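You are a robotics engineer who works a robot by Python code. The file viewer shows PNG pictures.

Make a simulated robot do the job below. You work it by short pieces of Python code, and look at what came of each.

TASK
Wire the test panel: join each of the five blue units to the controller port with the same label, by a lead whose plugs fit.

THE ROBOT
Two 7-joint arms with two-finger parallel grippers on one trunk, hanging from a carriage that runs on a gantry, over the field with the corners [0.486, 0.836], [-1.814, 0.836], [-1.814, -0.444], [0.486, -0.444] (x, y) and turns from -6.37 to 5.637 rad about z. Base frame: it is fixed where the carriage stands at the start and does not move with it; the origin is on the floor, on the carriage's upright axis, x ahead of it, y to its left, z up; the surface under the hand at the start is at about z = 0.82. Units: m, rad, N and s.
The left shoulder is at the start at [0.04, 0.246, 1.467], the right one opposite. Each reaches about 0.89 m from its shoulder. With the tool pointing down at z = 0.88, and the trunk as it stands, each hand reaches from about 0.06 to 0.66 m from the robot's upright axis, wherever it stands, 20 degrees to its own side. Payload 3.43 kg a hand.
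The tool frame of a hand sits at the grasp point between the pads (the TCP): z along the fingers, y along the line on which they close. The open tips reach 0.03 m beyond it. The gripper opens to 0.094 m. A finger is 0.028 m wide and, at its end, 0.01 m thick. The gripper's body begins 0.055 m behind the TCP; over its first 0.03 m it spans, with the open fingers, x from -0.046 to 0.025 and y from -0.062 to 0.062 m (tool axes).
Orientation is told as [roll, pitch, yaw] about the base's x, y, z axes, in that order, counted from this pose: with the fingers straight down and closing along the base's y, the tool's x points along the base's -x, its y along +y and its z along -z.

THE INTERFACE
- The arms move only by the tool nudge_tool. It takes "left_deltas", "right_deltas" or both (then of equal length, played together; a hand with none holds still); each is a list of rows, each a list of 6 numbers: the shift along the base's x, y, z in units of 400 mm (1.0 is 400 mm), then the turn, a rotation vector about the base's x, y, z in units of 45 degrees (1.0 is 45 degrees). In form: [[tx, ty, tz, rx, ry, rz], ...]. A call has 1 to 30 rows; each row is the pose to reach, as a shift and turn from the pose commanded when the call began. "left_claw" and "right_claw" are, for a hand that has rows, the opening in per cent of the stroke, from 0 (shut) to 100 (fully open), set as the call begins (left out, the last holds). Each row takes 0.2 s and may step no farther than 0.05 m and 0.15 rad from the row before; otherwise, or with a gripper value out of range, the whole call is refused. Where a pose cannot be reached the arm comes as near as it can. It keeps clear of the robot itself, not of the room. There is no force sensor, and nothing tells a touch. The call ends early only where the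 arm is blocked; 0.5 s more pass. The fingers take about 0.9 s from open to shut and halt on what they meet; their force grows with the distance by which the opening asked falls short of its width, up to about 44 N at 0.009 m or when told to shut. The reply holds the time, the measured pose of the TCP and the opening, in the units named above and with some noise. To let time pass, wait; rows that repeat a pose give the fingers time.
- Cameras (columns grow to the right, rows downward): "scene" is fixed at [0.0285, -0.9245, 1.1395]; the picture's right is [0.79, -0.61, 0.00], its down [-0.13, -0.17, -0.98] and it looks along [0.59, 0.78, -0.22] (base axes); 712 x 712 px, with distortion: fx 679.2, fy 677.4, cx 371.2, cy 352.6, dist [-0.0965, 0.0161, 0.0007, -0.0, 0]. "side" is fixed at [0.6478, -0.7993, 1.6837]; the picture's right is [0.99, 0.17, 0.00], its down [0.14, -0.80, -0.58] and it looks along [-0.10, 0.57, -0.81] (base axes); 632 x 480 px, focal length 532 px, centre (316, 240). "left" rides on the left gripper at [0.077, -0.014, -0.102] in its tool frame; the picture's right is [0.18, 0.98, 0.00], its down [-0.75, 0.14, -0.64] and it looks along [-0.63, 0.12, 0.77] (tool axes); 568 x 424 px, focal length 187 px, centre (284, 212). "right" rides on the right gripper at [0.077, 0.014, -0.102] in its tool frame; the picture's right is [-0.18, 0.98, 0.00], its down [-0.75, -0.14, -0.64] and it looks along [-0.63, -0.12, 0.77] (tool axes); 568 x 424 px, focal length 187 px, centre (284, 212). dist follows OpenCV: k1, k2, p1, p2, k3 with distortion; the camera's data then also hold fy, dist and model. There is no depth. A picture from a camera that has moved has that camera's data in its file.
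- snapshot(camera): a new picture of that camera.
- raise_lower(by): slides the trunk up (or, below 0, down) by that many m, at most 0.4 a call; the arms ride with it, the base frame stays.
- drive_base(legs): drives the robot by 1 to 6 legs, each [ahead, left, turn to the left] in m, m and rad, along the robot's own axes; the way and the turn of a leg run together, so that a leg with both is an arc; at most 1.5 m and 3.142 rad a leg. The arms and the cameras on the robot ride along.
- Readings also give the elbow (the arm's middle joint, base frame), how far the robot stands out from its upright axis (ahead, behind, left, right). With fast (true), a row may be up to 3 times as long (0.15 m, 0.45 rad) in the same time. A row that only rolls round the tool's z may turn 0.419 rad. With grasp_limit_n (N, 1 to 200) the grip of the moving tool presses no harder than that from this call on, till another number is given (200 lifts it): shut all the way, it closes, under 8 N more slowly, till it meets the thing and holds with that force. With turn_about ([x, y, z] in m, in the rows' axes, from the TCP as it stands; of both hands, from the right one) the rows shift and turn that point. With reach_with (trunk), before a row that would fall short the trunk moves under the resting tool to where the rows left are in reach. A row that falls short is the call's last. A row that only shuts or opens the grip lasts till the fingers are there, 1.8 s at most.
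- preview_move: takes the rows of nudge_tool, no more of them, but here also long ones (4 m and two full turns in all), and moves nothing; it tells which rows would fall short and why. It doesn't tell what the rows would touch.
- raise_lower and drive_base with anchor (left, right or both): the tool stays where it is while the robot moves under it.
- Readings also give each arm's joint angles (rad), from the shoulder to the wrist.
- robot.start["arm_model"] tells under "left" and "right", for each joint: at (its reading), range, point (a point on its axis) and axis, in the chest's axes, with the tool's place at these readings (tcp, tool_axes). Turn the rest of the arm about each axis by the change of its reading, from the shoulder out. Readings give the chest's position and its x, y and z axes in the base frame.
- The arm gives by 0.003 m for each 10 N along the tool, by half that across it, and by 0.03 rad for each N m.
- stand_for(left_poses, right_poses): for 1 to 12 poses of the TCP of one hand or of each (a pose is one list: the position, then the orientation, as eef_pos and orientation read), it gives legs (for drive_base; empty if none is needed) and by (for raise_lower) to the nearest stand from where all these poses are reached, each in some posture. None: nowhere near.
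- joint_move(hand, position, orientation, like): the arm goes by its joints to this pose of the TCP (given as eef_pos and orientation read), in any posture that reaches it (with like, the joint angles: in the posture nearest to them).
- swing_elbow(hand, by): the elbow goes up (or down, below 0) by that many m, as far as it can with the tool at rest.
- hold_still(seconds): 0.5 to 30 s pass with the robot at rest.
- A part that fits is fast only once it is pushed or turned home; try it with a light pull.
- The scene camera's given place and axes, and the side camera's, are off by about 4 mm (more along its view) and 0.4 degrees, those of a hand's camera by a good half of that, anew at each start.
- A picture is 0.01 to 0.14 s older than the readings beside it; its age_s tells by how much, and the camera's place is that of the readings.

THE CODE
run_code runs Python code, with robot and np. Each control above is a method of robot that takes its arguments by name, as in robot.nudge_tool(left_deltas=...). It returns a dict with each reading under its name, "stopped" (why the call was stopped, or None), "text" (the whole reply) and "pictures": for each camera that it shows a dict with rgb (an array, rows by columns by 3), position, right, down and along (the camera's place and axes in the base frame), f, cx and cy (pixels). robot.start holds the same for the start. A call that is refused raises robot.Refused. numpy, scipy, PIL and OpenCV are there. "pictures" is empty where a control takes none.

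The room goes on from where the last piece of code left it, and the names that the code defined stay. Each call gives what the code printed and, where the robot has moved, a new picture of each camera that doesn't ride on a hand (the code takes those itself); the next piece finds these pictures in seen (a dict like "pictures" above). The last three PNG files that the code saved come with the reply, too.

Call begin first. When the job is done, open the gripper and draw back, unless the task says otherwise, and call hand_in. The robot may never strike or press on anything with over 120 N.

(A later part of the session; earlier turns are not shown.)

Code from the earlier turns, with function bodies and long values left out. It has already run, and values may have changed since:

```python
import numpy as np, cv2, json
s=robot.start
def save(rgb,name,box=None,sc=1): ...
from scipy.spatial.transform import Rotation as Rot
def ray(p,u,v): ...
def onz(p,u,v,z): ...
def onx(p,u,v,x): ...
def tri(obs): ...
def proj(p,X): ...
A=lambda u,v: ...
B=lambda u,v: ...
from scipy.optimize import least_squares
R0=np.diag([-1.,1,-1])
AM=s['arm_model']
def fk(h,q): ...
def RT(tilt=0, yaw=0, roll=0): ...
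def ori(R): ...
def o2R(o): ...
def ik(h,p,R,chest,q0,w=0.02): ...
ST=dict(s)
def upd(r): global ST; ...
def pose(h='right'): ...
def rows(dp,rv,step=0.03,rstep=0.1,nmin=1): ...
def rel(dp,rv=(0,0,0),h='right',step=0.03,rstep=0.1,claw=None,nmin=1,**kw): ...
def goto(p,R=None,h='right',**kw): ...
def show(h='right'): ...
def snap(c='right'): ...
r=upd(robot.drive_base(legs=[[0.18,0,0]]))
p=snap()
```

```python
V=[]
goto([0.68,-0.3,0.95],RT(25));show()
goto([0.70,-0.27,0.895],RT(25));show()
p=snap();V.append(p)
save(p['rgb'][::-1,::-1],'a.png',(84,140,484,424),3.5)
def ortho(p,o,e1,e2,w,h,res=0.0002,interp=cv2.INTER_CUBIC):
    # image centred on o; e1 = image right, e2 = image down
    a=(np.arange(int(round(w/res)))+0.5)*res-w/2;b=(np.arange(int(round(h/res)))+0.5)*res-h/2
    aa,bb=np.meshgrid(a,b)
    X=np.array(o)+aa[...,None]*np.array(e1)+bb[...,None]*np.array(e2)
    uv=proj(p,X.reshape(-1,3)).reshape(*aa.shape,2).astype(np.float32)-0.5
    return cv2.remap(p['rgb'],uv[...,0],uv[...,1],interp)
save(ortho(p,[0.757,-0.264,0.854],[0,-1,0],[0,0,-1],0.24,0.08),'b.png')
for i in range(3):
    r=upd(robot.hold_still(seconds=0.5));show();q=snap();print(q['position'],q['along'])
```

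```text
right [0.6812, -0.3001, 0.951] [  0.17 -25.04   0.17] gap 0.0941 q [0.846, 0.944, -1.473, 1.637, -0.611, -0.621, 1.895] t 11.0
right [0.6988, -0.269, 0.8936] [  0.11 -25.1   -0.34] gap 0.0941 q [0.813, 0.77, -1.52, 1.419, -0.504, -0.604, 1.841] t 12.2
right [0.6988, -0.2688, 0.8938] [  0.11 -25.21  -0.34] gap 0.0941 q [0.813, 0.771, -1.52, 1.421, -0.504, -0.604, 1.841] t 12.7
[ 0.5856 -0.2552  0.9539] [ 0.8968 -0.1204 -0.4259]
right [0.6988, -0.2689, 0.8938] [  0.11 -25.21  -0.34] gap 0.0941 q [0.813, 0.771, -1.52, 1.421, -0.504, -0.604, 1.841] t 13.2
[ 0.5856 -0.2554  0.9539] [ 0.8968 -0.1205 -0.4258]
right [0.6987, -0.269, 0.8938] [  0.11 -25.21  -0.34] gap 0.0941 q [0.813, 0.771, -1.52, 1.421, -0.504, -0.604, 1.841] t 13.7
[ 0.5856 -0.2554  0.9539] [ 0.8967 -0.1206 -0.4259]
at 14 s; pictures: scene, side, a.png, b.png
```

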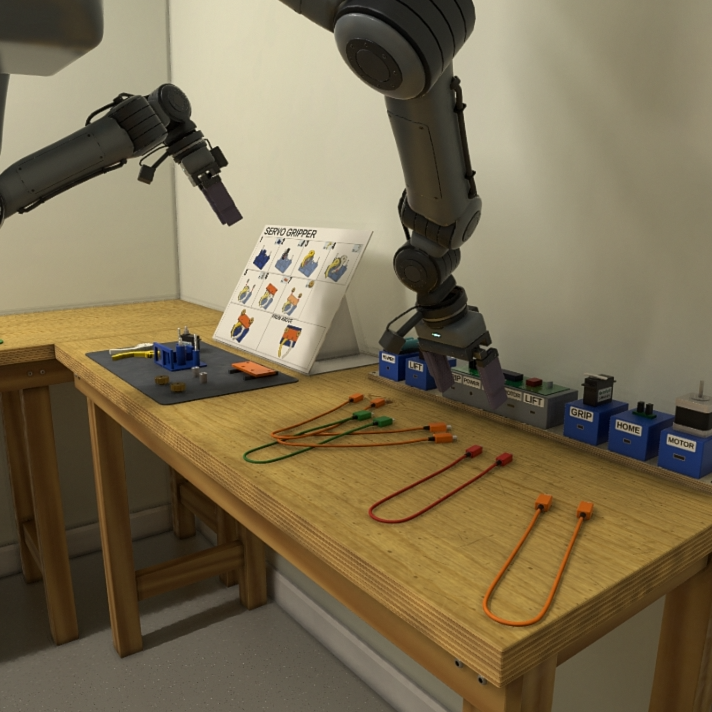

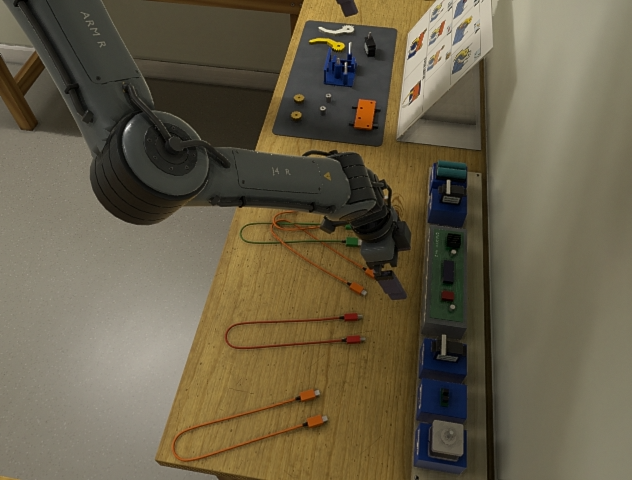

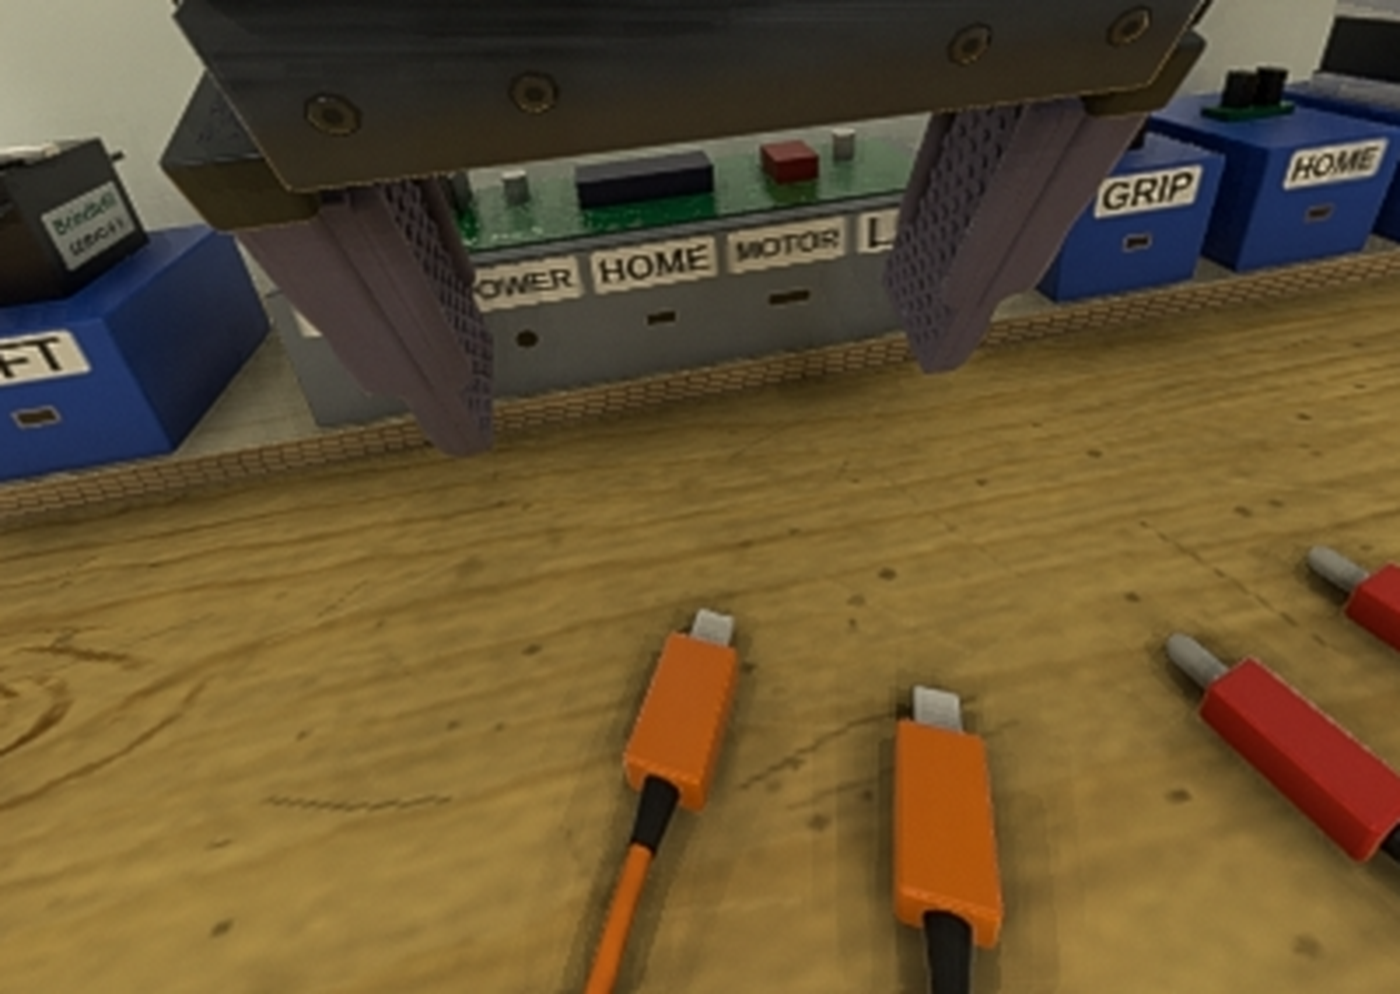

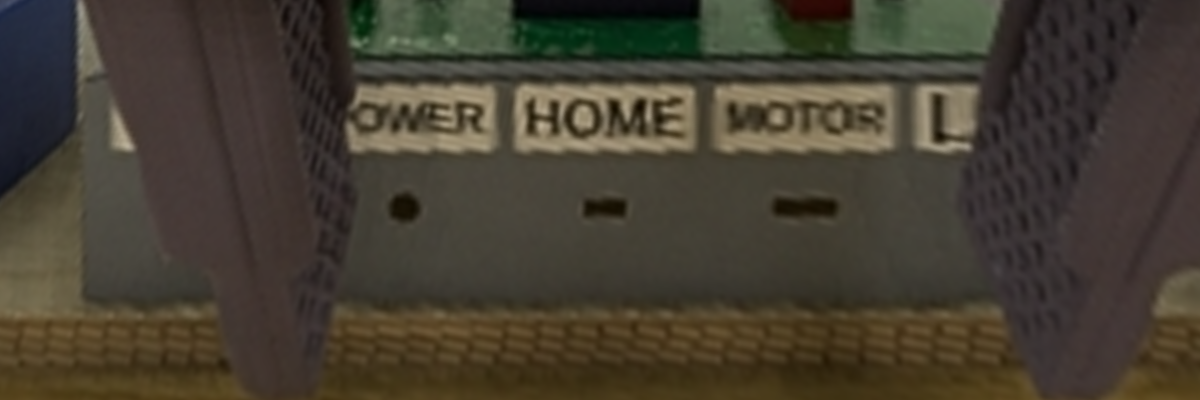

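```python
def snapn(c='right',n=3):
    ps=[snap(c) for i in range(n)]
    p=dict(ps[0]);p['rgb']=np.mean([q['rgb'].astype(np.float32) for q in ps],0).round().astype(np.uint8)
    for k in('position','right','down','along'): p[k]=np.mean([q[k] for q in ps],0)
    return p
def view(pos,R,h='right',L=None):
    goto(pos,R,h=h);upd(robot.hold_still(seconds=0.5))
    p=snapn(h)
    (V if L is None else L).append(p);show(h);return p
a=snap();b=snap();print('noise',np.std(a['rgb'].astype(float)-b['rgb']))
for pos,R in [([0.71,-0.34,0.885],RT(25)),([0.71,-0.43,0.885],RT(25)),([0.71,-0.50,0.885],RT(10)),([0.71,-0.56,0.885],RT(25)),([0.66,-0.50,0.90],RT(10,20)),([0.68,-0.40,0.93],RT(0,-15)),([0.71,-0.31,0.885],RT(5)),
   ([0.71,-0.22,0.885],RT(10)),([0.71,-0.17,0.885],RT(30)),([0.71,-0.09,0.89],RT(10)),([0.70,-0.04,0.89],RT(25,10)),([0.66,-0.12,0.92],RT(10,-15))]:
    view(pos,R)
ims=[v['rgb'][::-1,::-1][120:] for v in V[1:]]
save(np.vstack([np.hstack(ims[i:i+3]) for i in range(0,12,3)]),'a.png')
```

```text
noise 1.203494286221772
right [0.7099, -0.341, 0.885] [ -0.17 -24.92   0.4 ] gap 0.0941 q [0.803, 0.838, -1.504, 1.312, -0.468, -0.452, 1.737] t 15.3
right [0.7091, -0.4302, 0.8842] [ -0.29 -24.75  -0.11] gap 0.0941 q [0.808, 0.93, -1.515, 1.208, -0.436, -0.272, 1.662] t 16.8
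right [0.7112, -0.5003, 0.8868] [ -0.06 -10.37   0.  ] gap 0.0941 q [0.942, 0.784, -1.566, 0.759, -0.766, 0.014, 1.559] t 18.6
right [0.7103, -0.559, 0.8846] [  0.34 -24.87  -0.23] gap 0.0941 q [0.798, 0.92, -1.487, 0.815, -0.435, 0.077, 1.487] t 20.3
right [0.6606, -0.5002, 0.9001] [ -0.11 -10.2   20.11] gap 0.0941 q [0.96, 0.991, -1.651, 1.087, -0.717, 0.017, 1.325] t 22.3
right [0.6798, -0.3992, 0.9297] [ -0.06   0.29 -14.84] gap 0.0941 q [0.991, 0.81, -1.473, 1.107, -1.098, -0.201, 2.066] t 24.6
right [0.7091, -0.3125, 0.8847] [ 0.17 -5.04 -0.06] gap 0.0941 q [0.979, 0.62, -1.571, 1.026, -0.932, -0.248, 1.899] t 26.9
right [0.7086, -0.2193, 0.883] [  0.06 -10.03  -0.06] gap 0.0941 q [0.951, 0.518, -1.566, 1.127, -0.878, -0.421, 2.03] t 28.7
right [0.7112, -0.1703, 0.8859] [ -0.17 -29.74  -0.29] gap 0.0941 q [0.901, 0.557, -1.698, 1.36, -0.422, -0.724, 1.981] t 30.4
right [0.709, -0.0887, 0.891] [  0.23 -10.49   0.4 ] gap 0.0941 q [0.929, 0.248, -1.489, 1.005, -0.955, -0.562, 2.108] t 32.2
right [0.7019, -0.0399, 0.8891] [ -0.23 -24.69   9.91] gap 0.0941 q [0.922, 0.274, -1.67, 1.199, -0.614, -0.7, 1.986] t 34.0
right [0.6591, -0.121, 0.9223] [  0.   -10.14 -14.9 ] gap 0.0941 q [0.848, 0.412, -1.358, 1.335, -1.148, -0.749, 2.512] t 36.1
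at 36 s; pictures: scene, side, a.png
```

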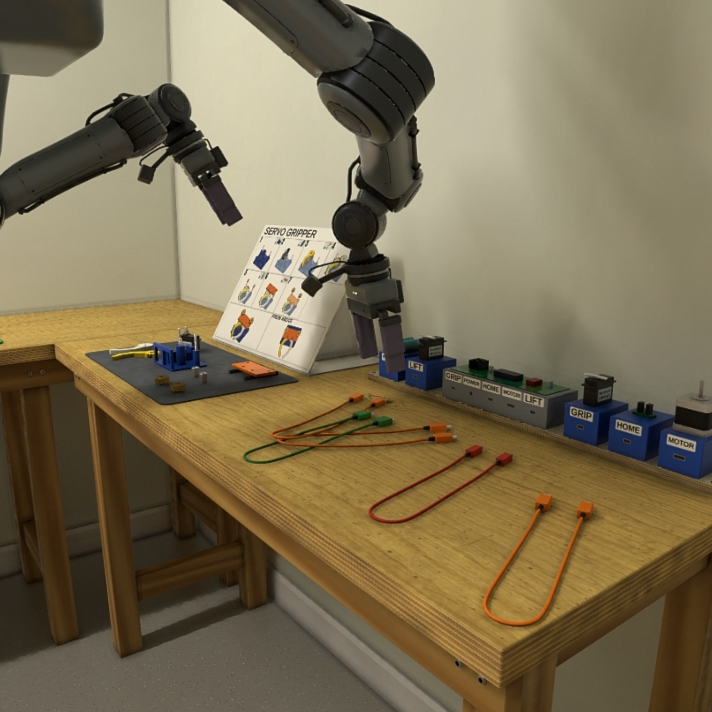

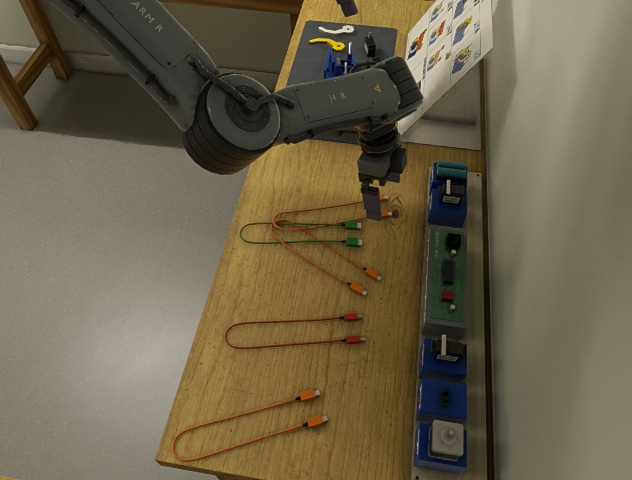

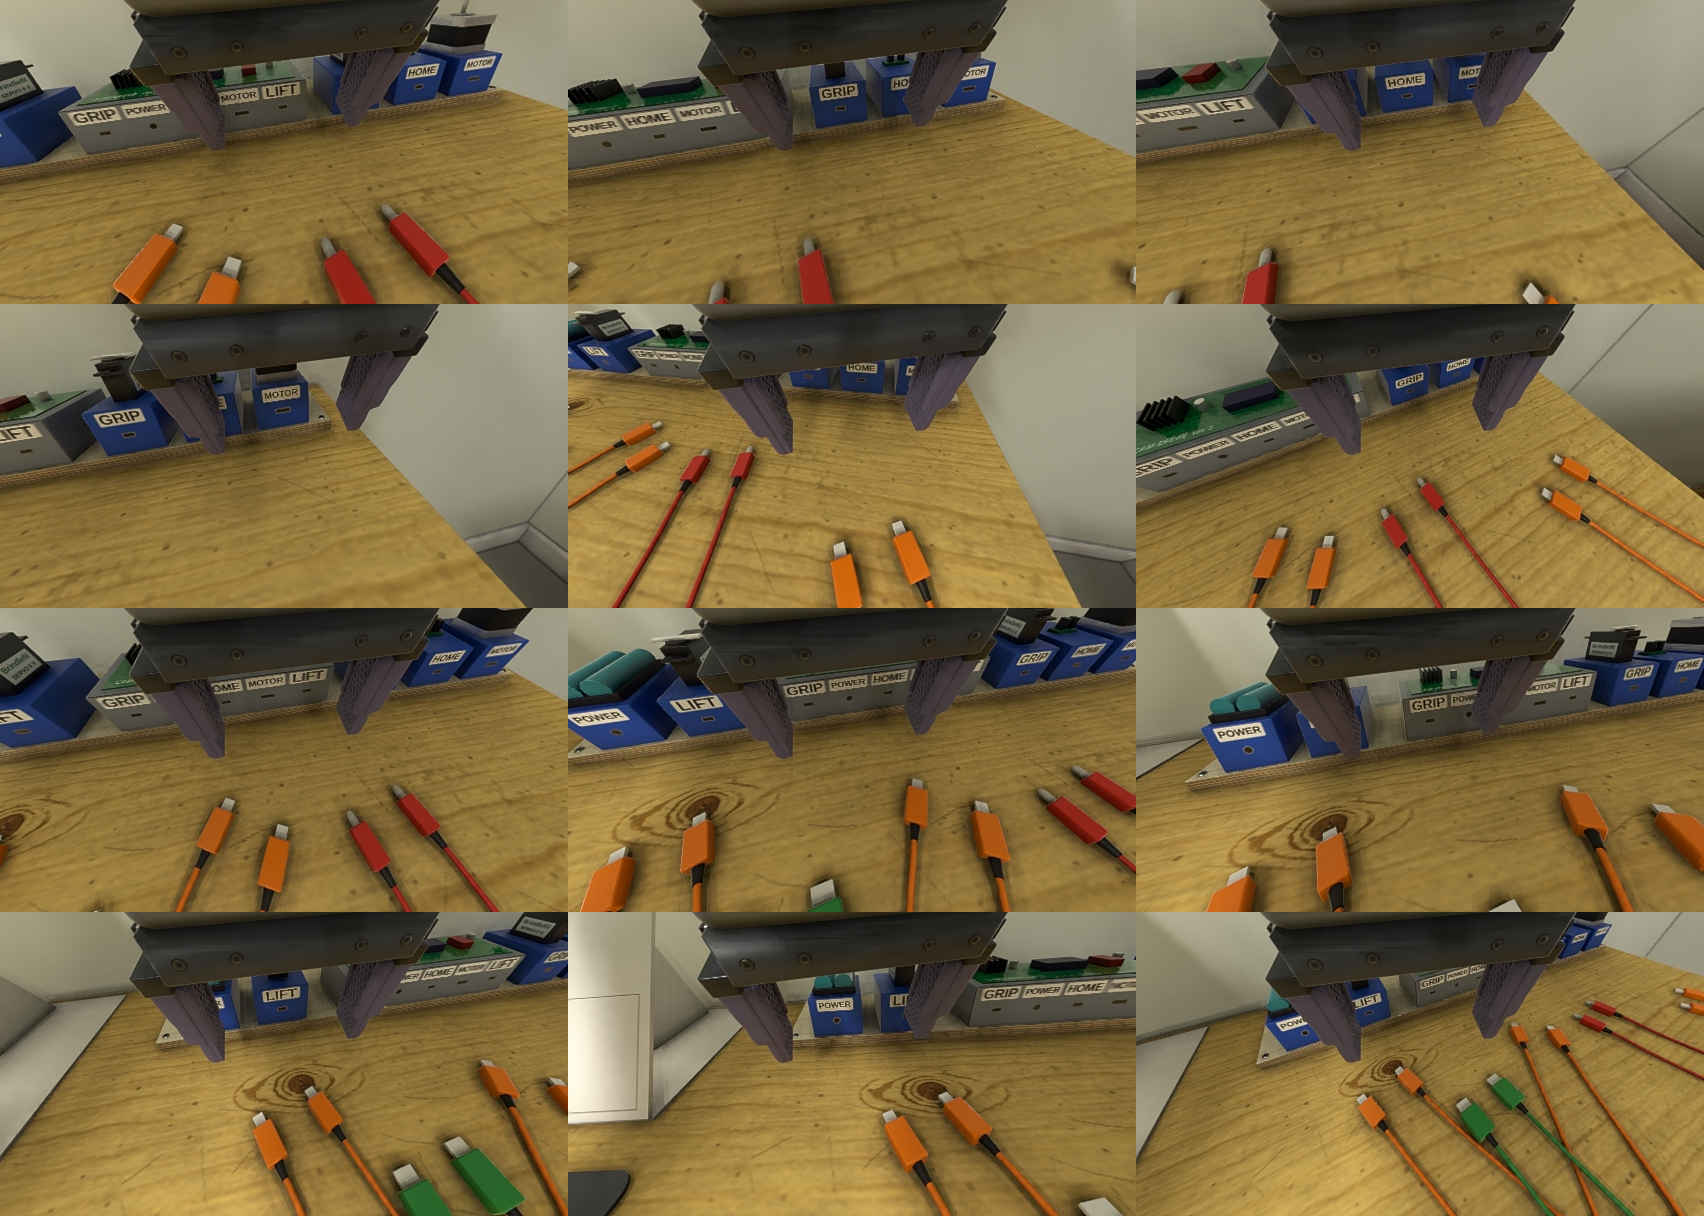

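```python
from scipy import ndimage as ndi
PORT={'uPOWER':-0.021,'uLIFT':-0.094,'cGRIP':-0.185,'cPOWER':-0.225,'cHOME':-0.265,'cMOTOR':-0.305,'cLIFT':-0.345,'uGRIP':-0.424,'uHOME':-0.493,'uMOTOR':-0.563}
PORT={k:np.array([0.757,y,0.8525]) for k,y in PORT.items()}
CAL={'right':np.zeros(6),'left':np.zeros(6)}
def cor(p,c):
    M=np.c_[p['right'],p['down'],p['along']]
    U,_,Vt=np.linalg.svd(M);M=U@Vt
    M2=M@Rot.from_rotvec(c[:3]).as_matrix()
    q=dict(p);q['position']=np.array(p['position'])+M@c[3:6];q['right'],q['down'],q['along']=M2.T
    if len(c)>6: q['f']=p['f']*(1+c[6])
    return q
def inimg(p,X,m=6):
    uv=proj(p,X)[0];z=(X-p['position'])@p['along']
    return z>0.02 and m<uv[0]<p['rgb'].shape[1]-m and m<uv[1]<p['rgb'].shape[0]-m
# gripper mask (open fingers) from low variance across views
stack=np.array([v['rgb'] for v in V]).astype(float)
med=np.median(stack,0)
gm=np.zeros((424,568),np.uint8)
poly=np.array([(40,0),(125,135),(125,190),(150,215),(190,260),(212,276),(230,272),(230,232),(210,190),(345,176),(332,222),(346,251),(360,249),(385,226),(432,160),(445,110),(510,0)])
cv2.fillPoly(gm,[poly.astype(np.int32)],1);gm=gm[::-1,::-1].copy()
def free(p,X,m=7):
    if not inimg(p,X,m): return False
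    u,v=proj(p,X)[0].astype(int);return not gm[max(0,v-m):v+m,max(0,u-m):u+m].any()
def findport(p,X,name,res=0.0002,w=0.026,h=0.014):
    im=ortho(p,X,[0,-1,0],[0,0,-1],w,h,res).astype(float)
    g=im[...,2] if name[0]=='u' else im.mean(2)
    g=ndi.gaussian_filter(g,1)
    sm=ndi.uniform_filter(g,(12,22));sm[:12]=999;sm[-12:]=999;sm[:,:25]=999;sm[:,-25:]=999
    i,j=np.unravel_index(np.argmin(sm),sm.shape)
    lo=g[i,j];bg=np.median(g)
    lab,_=ndi.label(g<(lo+bg)/2);m=lab==lab[i,j]
    if lab[i,j]==0: return None,im,None
    md=ndi.binary_dilation(m,iterations=4)
    wgt=np.clip(((bg-g)/(bg-lo)-0.25)/0.5,0,1)*md
    ci,cj=ndi.center_of_mass(wgt)
    Y=X+np.array([0,-((cj+0.5)*res-w/2),-((ci+0.5)*res-h/2)])
    cv2.circle(im,(int(cj),int(ci)),2,(255,0,0),-1)
    return Y,im,(m.any(0).sum()*res,m.any(1).sum()*res)
def portobs(V,c):
    obs=[];rowsim=[]
    for n,X in PORT.items():
        row=[]
        for i,v in enumerate(V):
            p=cor(v,c)
            d=X-p['position']
            if free(p,X,9) and np.linalg.norm(d)<0.27:
                Y,im,sz=findport(p,X,n)
                if Y is not None:
                    obs.append((n,i,proj(p,Y)[0],Y,sz));cv2.putText(im,str(i),(2,12),0,0.4,(255,255,0));row.append(im)
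        row=row[:10];row+= [np.zeros((70,130,3))]*(10-len(row));rowsim.append(np.hstack(row))
    return obs,np.vstack(rowsim).astype(np.uint8)
PO,im=portobs(V,CAL['right']);save(im,'a.png')
for o in PO: print(o[0],o[1],o[3],np.round(o[4],4))
```

```text
uPOWER 8 [ 0.757  -0.0188  0.85  ] [0.0062 0.0064]
uPOWER 9 [ 0.757  -0.0202  0.8513] [0.006 0.006]
uPOWER 11 [ 0.757  -0.0225  0.8551] [0.0056 0.0054]
uLIFT 0 [ 0.757  -0.0939  0.8523] [0.0084 0.0034]
uLIFT 8 [ 0.757  -0.0937  0.8504] [0.0084 0.0034]
uLIFT 10 [ 0.757  -0.0963  0.8527] [0.0084 0.0032]
cGRIP 1 [ 0.757  -0.1851  0.8531] [0.0084 0.0036]
cGRIP 7 [ 0.757  -0.1862  0.8537] [0.0084 0.0034]
cGRIP 8 [ 0.757  -0.1853  0.8508] [0.0086 0.0034]
cGRIP 9 [ 0.757  -0.1845  0.8517] [0.0084 0.0036]
cGRIP 11 [ 0.757  -0.184   0.8557] [0.0082 0.0032]
cGRIP 12 [ 0.757  -0.1854  0.852 ] [0.0082 0.0036]
cPOWER 1 [ 0.757  -0.2254  0.8531] [0.006  0.0056]
cPOWER 2 [ 0.757  -0.2244  0.8523] [0.0064 0.0062]
cPOWER 8 [ 0.757  -0.2259  0.8509] [0.006  0.0058]
cPOWER 11 [ 0.757  -0.2234  0.8558] [0.006 0.006]
cHOME 0 [ 0.757  -0.2651  0.8524] [0.0082 0.0034]
cHOME 2 [ 0.757  -0.2647  0.8523] [0.0084 0.0036]
cHOME 6 [ 0.757  -0.265   0.8535] [0.0084 0.0034]
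cHOME 8 [ 0.757  -0.2664  0.851 ] [0.0084 0.0034]
cHOME 10 [ 0.757  -0.2652  0.8528] [0.008  0.0034]
cMOTOR 0 [ 0.757  -0.3051  0.8525] [0.013  0.0036]
cMOTOR 1 [ 0.757  -0.3056  0.8532] [0.0132 0.0036]
cMOTOR 2 [ 0.757  -0.305   0.8524] [0.0132 0.0034]
cMOTOR 3 [ 0.757  -0.3038  0.8512] [0.0138 0.0038]
cMOTOR 7 [ 0.757  -0.3062  0.854 ] [0.0128 0.0034]
cLIFT 1 [ 0.757  -0.3459  0.8533] [0.0082 0.0036]
cLIFT 3 [ 0.757  -0.3442  0.8514] [0.0084 0.0034]
cLIFT 7 [ 0.757  -0.3461  0.8541] [0.0082 0.0032]
cLIFT 9 [ 0.757  -0.3439  0.8522] [0.0078 0.0034]
uGRIP 2 [ 0.757  -0.4253  0.8525] [0.0084 0.0034]
uGRIP 4 [ 0.757  -0.4253  0.8528] [0.0084 0.0034]
uGRIP 6 [ 0.757  -0.4249  0.854 ] [0.0076 0.004 ]
uHOME 1 [ 0.757  -0.4954  0.8535] [0.008  0.0032]
uHOME 3 [ 0.757  -0.4948  0.852 ] [0.0078 0.0034]
uHOME 5 [ 0.757  -0.495   0.8512] [0.0082 0.0032]
uHOME 6 [ 0.757  -0.4942  0.8545] [0.007  0.0038]
uHOME 7 [ 0.757  -0.4943  0.8545] [0.0078 0.0034]
uMOTOR 4 [ 0.757  -0.5652  0.8532] [0.013  0.0034]
at 36 s; pictures: a.png
```

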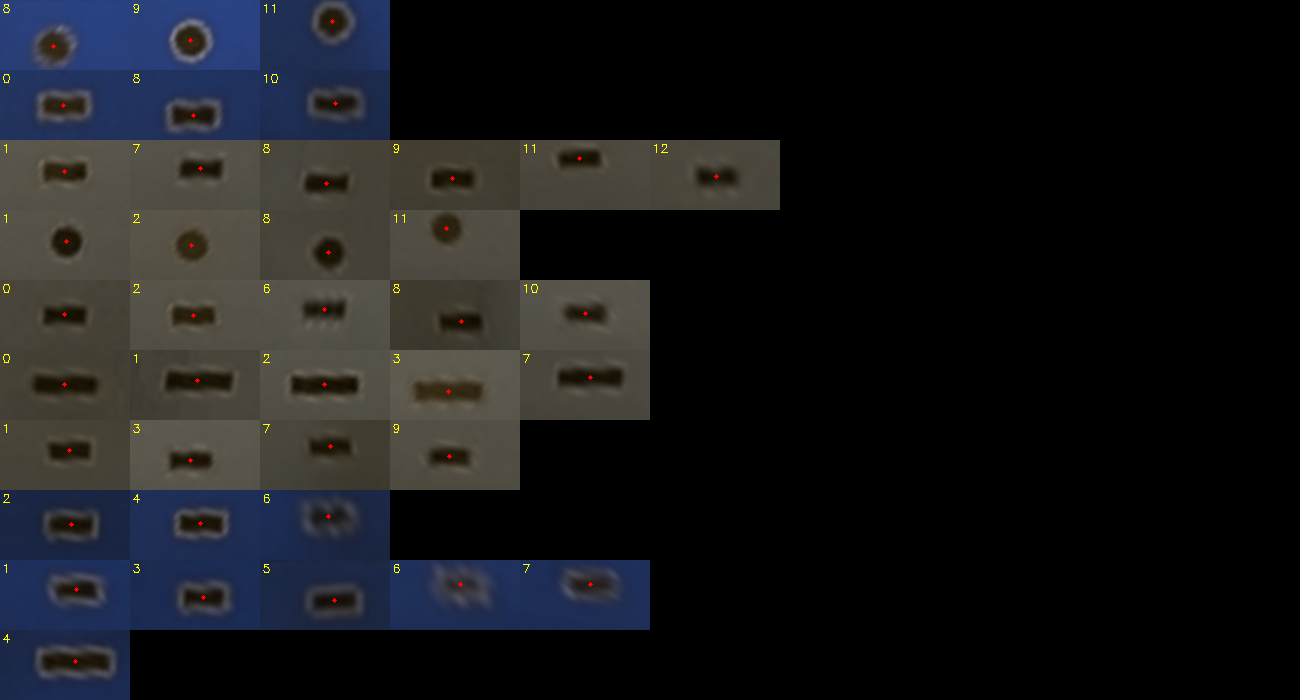

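```python
ZT=0.82;XF=0.757
def tablemask(p):
    hsv=cv2.cvtColor(cv2.GaussianBlur(p['rgb'],(3,3),0),cv2.COLOR_RGB2HSV).astype(int)
    m=(hsv[...,0]>=17)&(hsv[...,0]<=27)&(hsv[...,1]>95)&(hsv[...,2]>45)
    bad=ndi.binary_opening(~m,iterations=1)|((hsv[...,0]<15)&(hsv[...,1]>190)&(hsv[...,2]>140))|((hsv[...,0]>35)&(hsv[...,1]>100))
    return ~ndi.binary_dilation(bad,iterations=4)
def patch(p,X,kind,half,res,img=None):
    e1,e2=(np.array([0,-1.,0]),np.array([-1.,0,0])) if kind=='t' else (np.array([0,-1.,0]),np.array([0,0,-1.]))
    n=np.arange(-half[0],half[0]+1)*res;m=np.arange(-half[1],half[1]+1)*res
    aa,bb=np.meshgrid(n,m)
    P=X+aa[...,None]*e1+bb[...,None]*e2
    uv=proj(p,P.reshape(-1,3)).reshape(*aa.shape,2).astype(np.float32)-0.5
    g=cv2.remap(p['g'],uv[...,0],uv[...,1],cv2.INTER_CUBIC)
    ok=cv2.remap(p['tm'] if kind=='t' else p['fm'],uv[...,0],uv[...,1],cv2.INTER_NEAREST,borderValue=0)
    g=cv2.GaussianBlur(g,(0,0),1.0)-cv2.GaussianBlur(g,(0,0),6)
    return g,ok,e1,e2
def prep(p,mask=None):
    if 'g' in p: return p
    mask=gm if mask is None else mask
    p['g']=np.log(p['rgb'].astype(np.float32)@np.array([.35,.55,.1],np.float32)+10)
    fm=~ndi.binary_dilation(mask>0,iterations=2);fm[:3]=0;fm[-3:]=0;fm[:,:3]=0;fm[:,-3:]=0
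    p['fm']=fm.astype(np.uint8);p['tm']=(tablemask(p)&fm).astype(np.uint8)
    return p
RES=0.0004
def match(p,X,kind,T,srch):
    half=((T.shape[1]-1)//2,(T.shape[0]-1)//2)
    g,ok,e1,e2=patch(p,X,kind,(half[0]+srch+6,half[1]+srch+6),RES)
    g=g[6:-6,6:-6];ok=ok[6:-6,6:-6]
    if ok[srch:-srch,srch:-srch].mean()<0.97: return None
    c=cv2.matchTemplate(g,T,cv2.TM_CCOEFF_NORMED)
    i,j=np.unravel_index(np.argmax(c),c.shape)
    if i in(0,c.shape[0]-1) or j in (0,c.shape[1]-1): return None
    gx=(c[i,j+1]-c[i,j-1])/2;gy=(c[i+1,j]-c[i-1,j])/2
    H=np.array([[c[i,j+1]+c[i,j-1]-2*c[i,j],0],[0,c[i+1,j]+c[i-1,j]-2*c[i,j]]]);H[0,1]=H[1,0]=(c[i+1,j+1]+c[i-1,j-1]-c[i+1,j-1]-c[i-1,j+1])/4
    if np.linalg.eigvalsh(H).max()>-0.004: return None
    d=-np.linalg.solve(H,[gx,gy])
    if np.abs(d).max()>1.2: return None
    Y=X+((j+d[0]-srch)*e1+(i+d[1]-srch)*e2)*RES
    return Y,c[i,j]
def template(p,X,kind,half):
    g,ok,_,_=patch(p,X,kind,(half[0]+6,half[1]+6),RES)
    if ok[4:-4,4:-4].mean()<0.995: return None
    return g[6:-6,6:-6].copy()
def quality(p,X,kind):
    d=X-p['position'];z=d@p['along']
    if z<0.03 or not inimg(p,X): return 0
    return abs(d[2 if kind=='t' else 0])/z**3   # px per area
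def buildfeat(C):
    F=[]
    cand=[(np.array([x,y,ZT]),'t',(22,22)) for x in np.arange(0.53,0.736,0.0145) for y in np.arange(-0.61,0.07,0.018)]
    for n,X in PORT.items():
        cand.append((X.copy(),'f',(22,11)))
        for dy in(-0.008,0.008): cand.append((X+[0,dy,0.017],'f',(19,17)))
    for X,kind,half in cand:
        qs=[quality(p,X,kind) for p in C]
        for i in np.argsort(qs)[::-1][:5]:
            if qs[i]<=0: break
            T=template(C[i],X,kind,half)
            if T is not None:
                F.append(dict(X=X,kind=kind,T=T,ref=i,q=qs[i]));break
    return F
for v in V: prep(v)
C=[cor(v,np.zeros(6)) for v in V]
def matchall(C,F,srch):
    O=[]
    for k,f in enumerate(F):
        oo=[(k,f['ref'],proj(C[f['ref']],f['X'])[0])]
        for i,p in enumerate(C):
            if i==f['ref'] or quality(p,f['X'],f['kind'])<8: continue
            m=match(p,f['X'],f['kind'],f['T'],srch)
            if m is not None and m[1]>0.7: oo.append((k,i,proj(p,m[0])[0]))
        if len(oo)>1: O+=oo
    return O
import time;t0=time.time()
F=buildfeat(C);O=matchall(C,F,16)
print(len(F),len(O),np.bincount([o[1] for o in O]),time.time()-t0)
print(np.bincount([o[1] for o in O if F[o[0]]['kind']=='f']))
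save(np.hstack([(V[i]['rgb']*(0.4+0.6*V[i]['tm'][...,None])).astype(np.uint8) for i in (8,12)]),'a.png')
```

```text
354 1667 [141 134 132 114  85 152 151 162 142 124 129  93 108] 6.456716060638428
[18 14 11  9  8  7 12 17 21 16 13 14  6]
at 36 s; pictures: a.png
```

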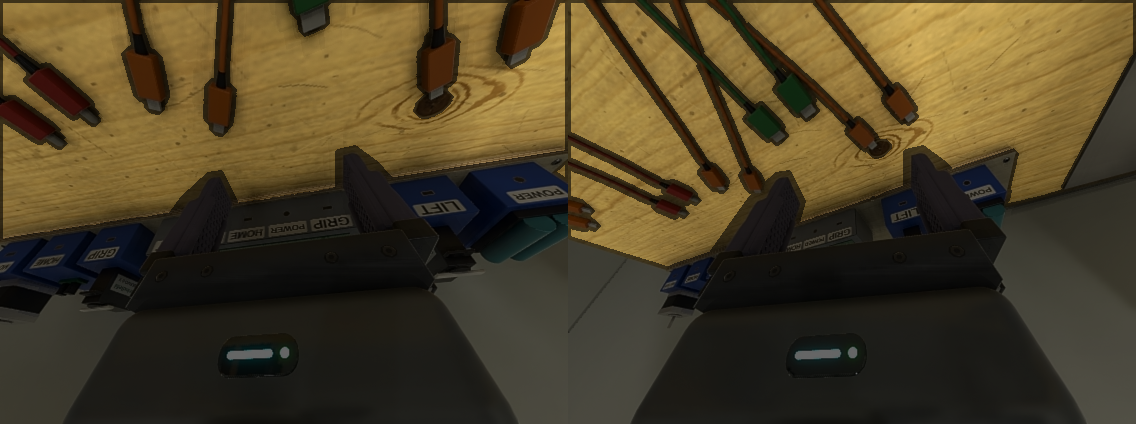

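```python
from scipy.sparse import lil_matrix
def adj(p,d):
    # world-frame perturbation about the TCP
    Rm=Rot.from_rotvec(d[:3]).as_matrix();q=dict(p);t=p['tcp']
    q['position']=t+Rm@(p['position']-t)+d[3:6]
    for k in('right','down','along'): q[k]=Rm@p[k]
    q['tcp']=t+d[3:6];q['R']=Rm@p['R']
    return q
def BA(V,F,O,PO,c0=None,D0=None):
    ids=sorted(set(o[0] for o in O));ix={k:i for i,k in enumerate(ids)};names=list(PORT)
    nv=len(V);nf=len(ids)
    kind=np.array([F[k]['kind']=='t' for k in ids]+[False]*10)
    X0=np.array([F[k]['X'] for k in ids]+[PORT[n] for n in names])
    islab=(~kind)&(X0[:,2]>0.86)
    ob=[(ix[o[0]],o[1],o[2]) for o in O]+[(nf+names.index(o[0]),o[1],o[2]) for o in PO]
    fi=np.array([o[0] for o in ob]);vi=np.array([o[1] for o in ob]);uv=np.array([o[2] for o in ob])
    G=11
    def unpack(x):
        c=x[:7];zt,xf,sl,lo=x[7:G];D=x[G:G+6*nv].reshape(nv,6);P=x[G+6*nv:].reshape(-1,2)
        X=np.where(kind[:,None],np.c_[P[:,0],P[:,1],np.full(len(P),zt)],np.c_[xf+sl*(P[:,0]+0.3)+lo*islab,P[:,0],P[:,1]])
        return c,D,X
    def f(x):
        c,D,X=unpack(x);r=np.zeros((len(ob),2))
        for i in range(nv):
            m=vi==i;r[m]=proj(adj(cor(V[i],c),D[i]),X[fi[m]])-uv[m]
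        return np.r_[r.ravel()/0.25,(D/np.array([.004]*3+[.001]*3)).ravel(),c/np.array([.004]*3+[.002]*3+[0.003])]
    x0=np.r_[np.zeros(7) if c0 is None else c0,ZT,XF,0,0,np.zeros(6*nv) if D0 is None else D0.ravel(),np.where(kind[:,None],X0[:,:2],X0[:,1:]).ravel()]
    Sp=lil_matrix((2*len(ob)+6*nv+7,len(x0)),dtype=int)
    for j in range(len(ob)):
        Sp[2*j:2*j+2,:G]=1;Sp[2*j:2*j+2,G+6*vi[j]:G+6*vi[j]+6]=1;Sp[2*j:2*j+2,G+6*nv+2*fi[j]:G+6*nv+2*fi[j]+2]=1
    for j in range(6*nv): Sp[2*len(ob)+j,G+j]=1
    for j in range(7): Sp[2*len(ob)+6*nv+j,j]=1
    from scipy.optimize._numdiff import approx_derivative,group_columns
    import scipy.sparse as sp, scipy.sparse.linalg as spl
    Sp=Sp.tocsr();gr=group_columns(Sp);x=x0.copy()
    for it in range(14):
        r=f(x);J=approx_derivative(f,x,method='2-point',abs_step=1e-7,sparsity=(Sp,gr))
        e=np.linalg.norm(r[:2*len(ob)].reshape(-1,2),axis=1);sc=max(1.5,10*0.6**it)
        w=np.r_[np.repeat(1/(1+(e/sc)**2),2),np.ones(6*nv+7)]
        H=(J.T@sp.diags(w)@J+sp.eye(len(x))*1e-2).tocsc();x=x-spl.spsolve(H,J.T@(w*r))
    c,D,X=unpack(x)
    print('median px',np.median(e)*.25,'90%',np.percentile(e,90)*.25,'globals',x[7:G],'c',c)
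    print('sd',np.sqrt(np.diag(np.linalg.inv(H.toarray()))[:G])*1000)
    good=np.array([np.median(e[fi==j]) for j in range(nf)])
    return c,D,{k:(X[ix[k]],good[ix[k]]*.25) for k in ids},dict(zip(names,X[nf:])),x[7:G]
t0=time.time()
c,D,FX,PX,GL=BA(V,F,O,PO)
print((D*1000).round(1));print(PX,time.time()-t0)
```

```text
median px 0.03646144604682047 90% 0.09821542987748363 globals [ 0.8211  0.7568 -0.0008  0.0004] c [ 0.0004 -0.0032  0.0008  0.0003  0.0004 -0.0002  0.0005]
sd [1.1515 1.5767 1.3447 1.3895 1.2815 1.1793 0.8111 1.3624 1.09   1.5784 0.0501]
[[-1.2  0.9 -0.8  0.3 -0.3  0.2]
 [-0.8 -0.4 -0.6  0.2  0.6 -0.7]
 [-0.7  1.4  0.7  0.1 -0.   0.3]
 [ 0.8 -1.  -1.  -0.1 -0.4  0.8]
 [ 0.5 -0.3 -0.4 -0.5  0.  -0. ]
 [-0.3 -1.5  1.2  0.7 -0.1  0.9]
 [ 0.9  1.5  0.2 -0.3 -0.3 -0.6]
 [ 0.5  0.6 -0.3 -0.7  0.8 -0.7]
 [ 0.6 -0.8 -1.8  1.5  0.3  0.3]
 [-0.4 -1.4 -2.3  0.5 -0.9  0.6]
 [-1.5  1.  -0.1 -0.6  0.8  0.3]
 [ 1.2  0.5 -0.2 -1.5 -0.2 -1.8]
 [ 1.  -0.2  1.6  0.4 -0.4  0.2]]
{'uPOWER': array([ 0.7565, -0.0228,  0.8531]), 'uLIFT': array([ 0.7566, -0.0959,  0.8531]), 'cGRIP': array([ 0.7567, -0.1858,  0.8531]), 'cPOWER': array([ 0.7567, -0.2257,  0.8531]), 'cHOME': array([ 0.7567, -0.2658,  0.8531]), 'cMOTOR': array([ 0.7568, -0.3057,  0.8531]), 'cLIFT': array([ 0.7568, -0.3457,  0.8531]), 'uGRIP': array([ 0.7569, -0.4256,  0.8531]), 'uHOME': array([ 0.7569, -0.4955,  0.8532]), 'uMOTOR': array([ 0.757 , -0.5655,  0.8531])} 3.2755043506622314
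at 36 s; pictures: none, as the robot has not moved
```

```python
CAL['right']=c;ZT=GL[0];XF=GL[1];PORT=PX
C=[adj(cor(v,c),d) for v,d in zip(V,D)]
# refine once more with the better poses
F=buildfeat(C)
for f in F:
    if f['kind']=='f' and f['X'][2]>0.86:
        f['X'][0]+=GL[3];T=template(C[f['ref']],f['X'],'f',(19,17))
        if T is not None:f['T']=T
O=matchall(C,F,5);PO=[]
for n,X in PORT.items():
    for i,p in enumerate(C):
        if free(p,X,9) and quality(p,X,'f')>15:
            Y,im,sz=findport(p,X,n);PO.append((n,i,proj(p,Y)[0],Y,sz))
c,D,FX,PX,GL=BA(V,F,O,PO,c,D)
CAL['right']=c;ZT=GL[0];XF=GL[1];PORT=PX
C=[adj(cor(v,c),d) for v,d in zip(V,D)]
MAP=[dict(F[k],X=X) for k,(X,e) in FX.items() if e<0.15]
print(len(MAP),PORT)
bm=np.zeros((424,568),np.uint8)
cv2.fillPoly(bm,[np.array([(40,0),(125,135),(165,196),(415,167),(445,110),(510,0)],np.int32)],1);bm=bm[::-1,::-1].copy()
def loc(p,h='right',verbose=True):
    prep(p,bm);base=cor(p,CAL[h]);d=np.zeros(6)
    for srch in(14,4):
        q=adj(base,d);Xs=[];uv=[];kinds=[]
        for f in MAP:
            if quality(q,f['X'],f['kind'])<8: continue
            m=match(q,f['X'],f['kind'],f['T'],srch)
            if m is not None and m[1]>0.7: Xs.append(f['X']);uv.append(proj(q,m[0])[0]);kinds.append(f['kind'])
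        Xs=np.array(Xs);uv=np.array(uv)
        fun=lambda d:np.r_[(proj(adj(base,d),Xs)-uv).ravel()/0.1,d/np.array([.004]*3+[.002]*3)]
        for fs in((10,2) if srch>5 else (1.5,)):
            r=least_squares(fun,d,loss='cauchy',f_scale=fs,x_scale=1e-3);d=r.x
    e=np.linalg.norm(r.fun[:-6].reshape(-1,2),axis=1)*.1
    q=adj(base,d);q['d']=d;q['n']=int((e<0.3).sum())
    if verbose: print('loc n',len(e),'face',kinds.count('f'),'inl',q['n'],'med',np.median(e).round(3),'d',(d*1000).round(2))
    return q
t0=time.time();q=loc(snap());print(time.time()-t0)
PL={'o1a':[0.6565,-0.0661],'o1b':[0.6679,-0.1085],'ga':[0.6095,-0.1461],'gb':[0.6166,-0.1884],'o2a':[0.6629,-0.2535],'o2b':[0.6377,-0.2909],'ra':[0.635,-0.3515],'rb':[0.6452,-0.394],'o3a':[0.584,-0.5049],'o3b':[0.6027,-0.5446]}
rowsim=[]
for n in ['o2a','ra','gb']:
    X=np.r_[PL[n],ZT+0.009]
    qs=[quality(p,X,'t')*inimg(p,X,25) for p in C]
    rowsim.append(np.hstack([ortho(C[i],X,[0,-1,0],[-1,0,0],0.05,0.06,0.00015) for i in np.argsort(qs)[::-1][:4]]))
save(np.vstack(rowsim),'a.png')
```

```text
median px 0.030000298005273738 90% 0.08727695766707705 globals [ 0.8211  0.7568 -0.0008  0.0004] c [ 0.0003 -0.0031  0.0008  0.0003  0.0003 -0.0002  0.0006]
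sd [1.1503 1.5767 1.3442 1.3893 1.2816 1.1794 0.8106 1.3625 1.0899 1.5763 0.0475]
294 {'uPOWER': array([ 0.7566, -0.0228,  0.8531]), 'uLIFT': array([ 0.7566, -0.0959,  0.8531]), 'cGRIP': array([ 0.7567, -0.1858,  0.8531]), 'cPOWER': array([ 0.7567, -0.2258,  0.8531]), 'cHOME': array([ 0.7568, -0.2658,  0.8531]), 'cMOTOR': array([ 0.7568, -0.3057,  0.8531]), 'cLIFT': array([ 0.7568, -0.3457,  0.8531]), 'uGRIP': array([ 0.7569, -0.4256,  0.8531]), 'uHOME': array([ 0.7569, -0.4955,  0.8532]), 'uMOTOR': array([ 0.757 , -0.5654,  0.8531])}
loc n 120 face 9 inl 119 med 0.037 d [ 0.95 -0.11  1.63  0.39 -0.34  0.25]
1.7290465831756592
at 36 s; pictures: a.png
```

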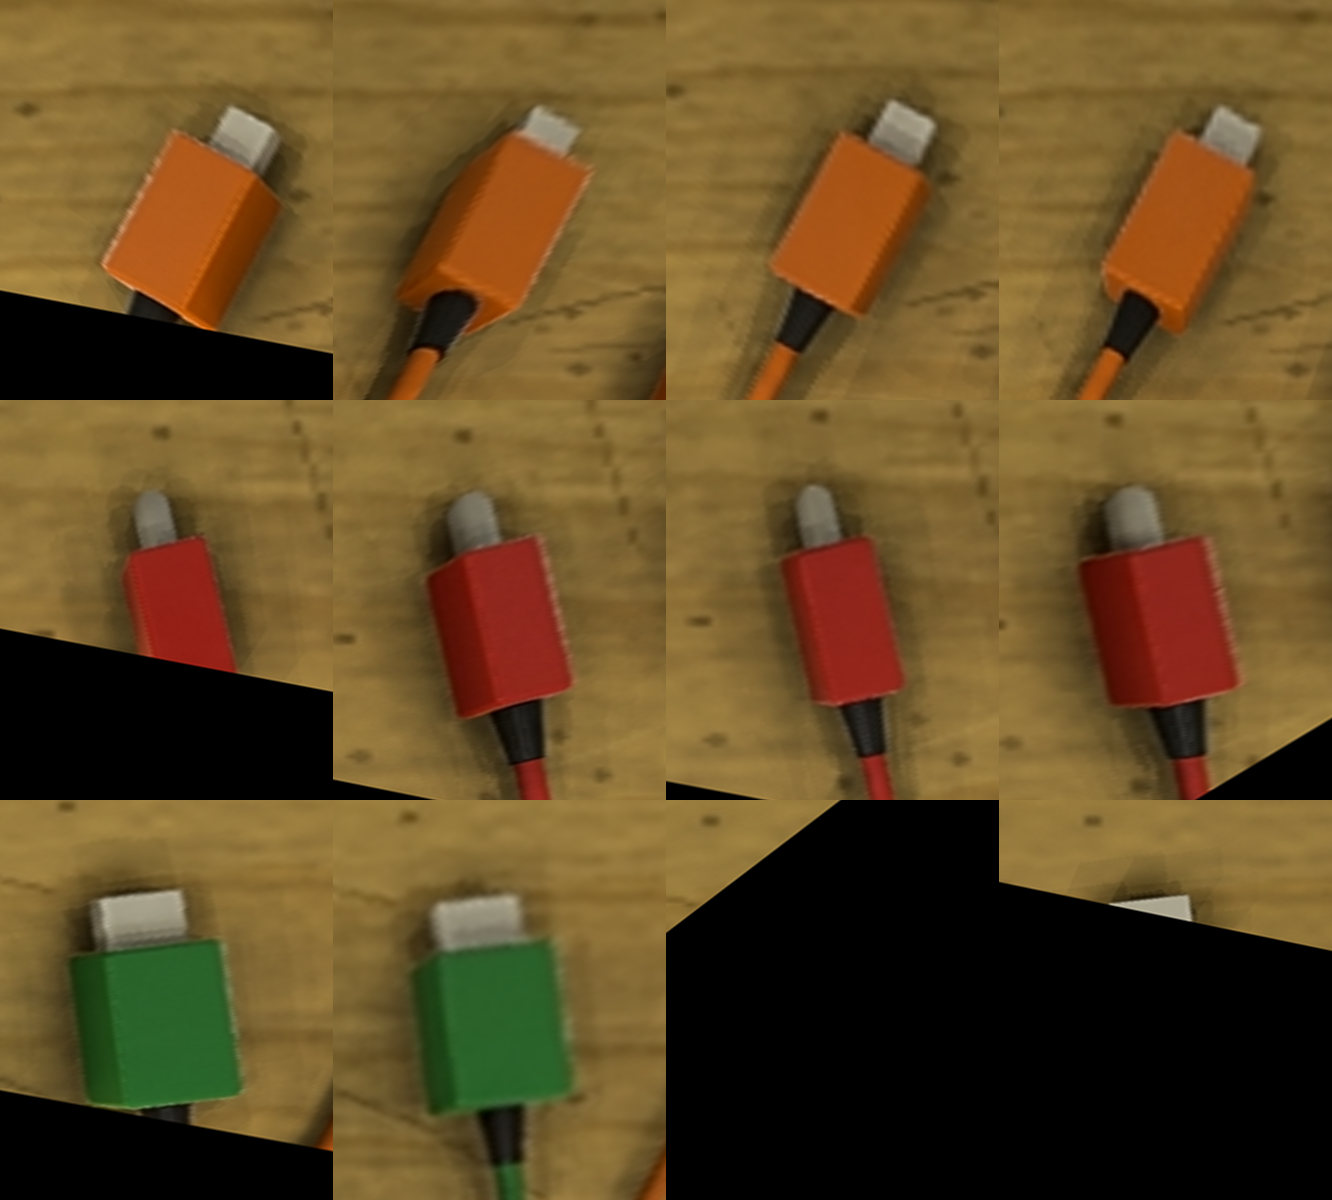

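```python
n0=len(V)
for pos,R in [([0.62,-0.07,0.89],RT(10,10)),([0.67,-0.18,0.89],RT(10)),([0.60,-0.17,0.89],RT(10)),([0.54,-0.18,0.89],RT(5)),([0.61,-0.27,0.89],RT(10,-20)),([0.62,-0.37,0.89],RT(10)),([0.58,-0.46,0.89],RT(10,10)),([0.60,-0.53,0.89],RT(10,20)),([0.67,-0.55,0.89],RT(10,0)),([0.72,-0.565,0.88],RT(10,0)),([0.72,-0.42,0.88],RT(10,0))]:
    view(pos,R)
ims=[v['rgb'][::-1,::-1][120:] for v in V[n0:]];ims.append(ims[0]*0)
save(np.vstack([np.hstack(ims[i:i+3]) for i in range(0,12,3)]),'a.png')
v=cor(V[n0+3],c)
save(ortho(v,[0.50,-0.17,ZT+0.003],[0,-1,0],[-1,0,0],0.2,0.2,0.0002),'b.png')
```

```text
right [0.6201, -0.0708, 0.8891] [ 0.17 -9.85  9.74] gap 0.0941 q [0.836, 0.358, -1.504, 1.342, -0.99, -0.703, 2.128] t 38.0
right [0.6721, -0.1799, 0.8904] [ -0.17 -10.14   0.06] gap 0.0941 q [0.874, 0.525, -1.475, 1.286, -0.942, -0.581, 2.107] t 39.9
right [0.5995, -0.1693, 0.8887] [ 0.11 -9.74 -0.11] gap 0.0941 q [0.782, 0.618, -1.475, 1.536, -0.949, -0.71, 2.215] t 41.4
right [0.5414, -0.1811, 0.8892] [ 0.17 -5.33  0.  ] gap 0.0941 q [0.737, 0.691, -1.489, 1.672, -1.014, -0.719, 2.311] t 42.9
right [0.6082, -0.2705, 0.8913] [ -0.06  -9.91 -19.6 ] gap 0.0941 q [0.745, 0.791, -1.405, 1.536, -0.929, -0.661, 2.4] t 44.6
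right [0.619, -0.3682, 0.8923] [-0.11 -9.85 -0.46] gap 0.0941 q [0.798, 0.969, -1.482, 1.473, -0.775, -0.412, 1.887] t 46.3
right [0.5806, -0.4609, 0.8873] [ 0.17 -9.91 10.2 ] gap 0.0941 q [0.742, 1.141, -1.51, 1.44, -0.646, -0.225, 1.557] t 48.0
right [0.5993, -0.5285, 0.8899] [ -0.17 -10.14  20.11] gap 0.0941 q [0.812, 1.133, -1.566, 1.216, -0.648, -0.01, 1.278] t 49.5
right [0.6693, -0.5506, 0.8915] [  0.23 -10.08  -0.06] gap 0.0941 q [0.867, 0.925, -1.478, 0.846, -0.763, 0.023, 1.482] t 51.2
right [0.7208, -0.5634, 0.8797] [-0.29 -9.91  0.  ] gap 0.0941 q [0.977, 0.545, -2.075, 0.208, -0.571, 0.548, 1.733] t 52.9
right [0.7191, -0.4209, 0.8792] [ -0.17 -10.14   0.  ] gap 0.0941 q [1.011, 0.733, -1.717, 0.927, -0.731, -0.07, 1.78] t 54.9
at 55 s; pictures: scene, side, a.png, b.png
```

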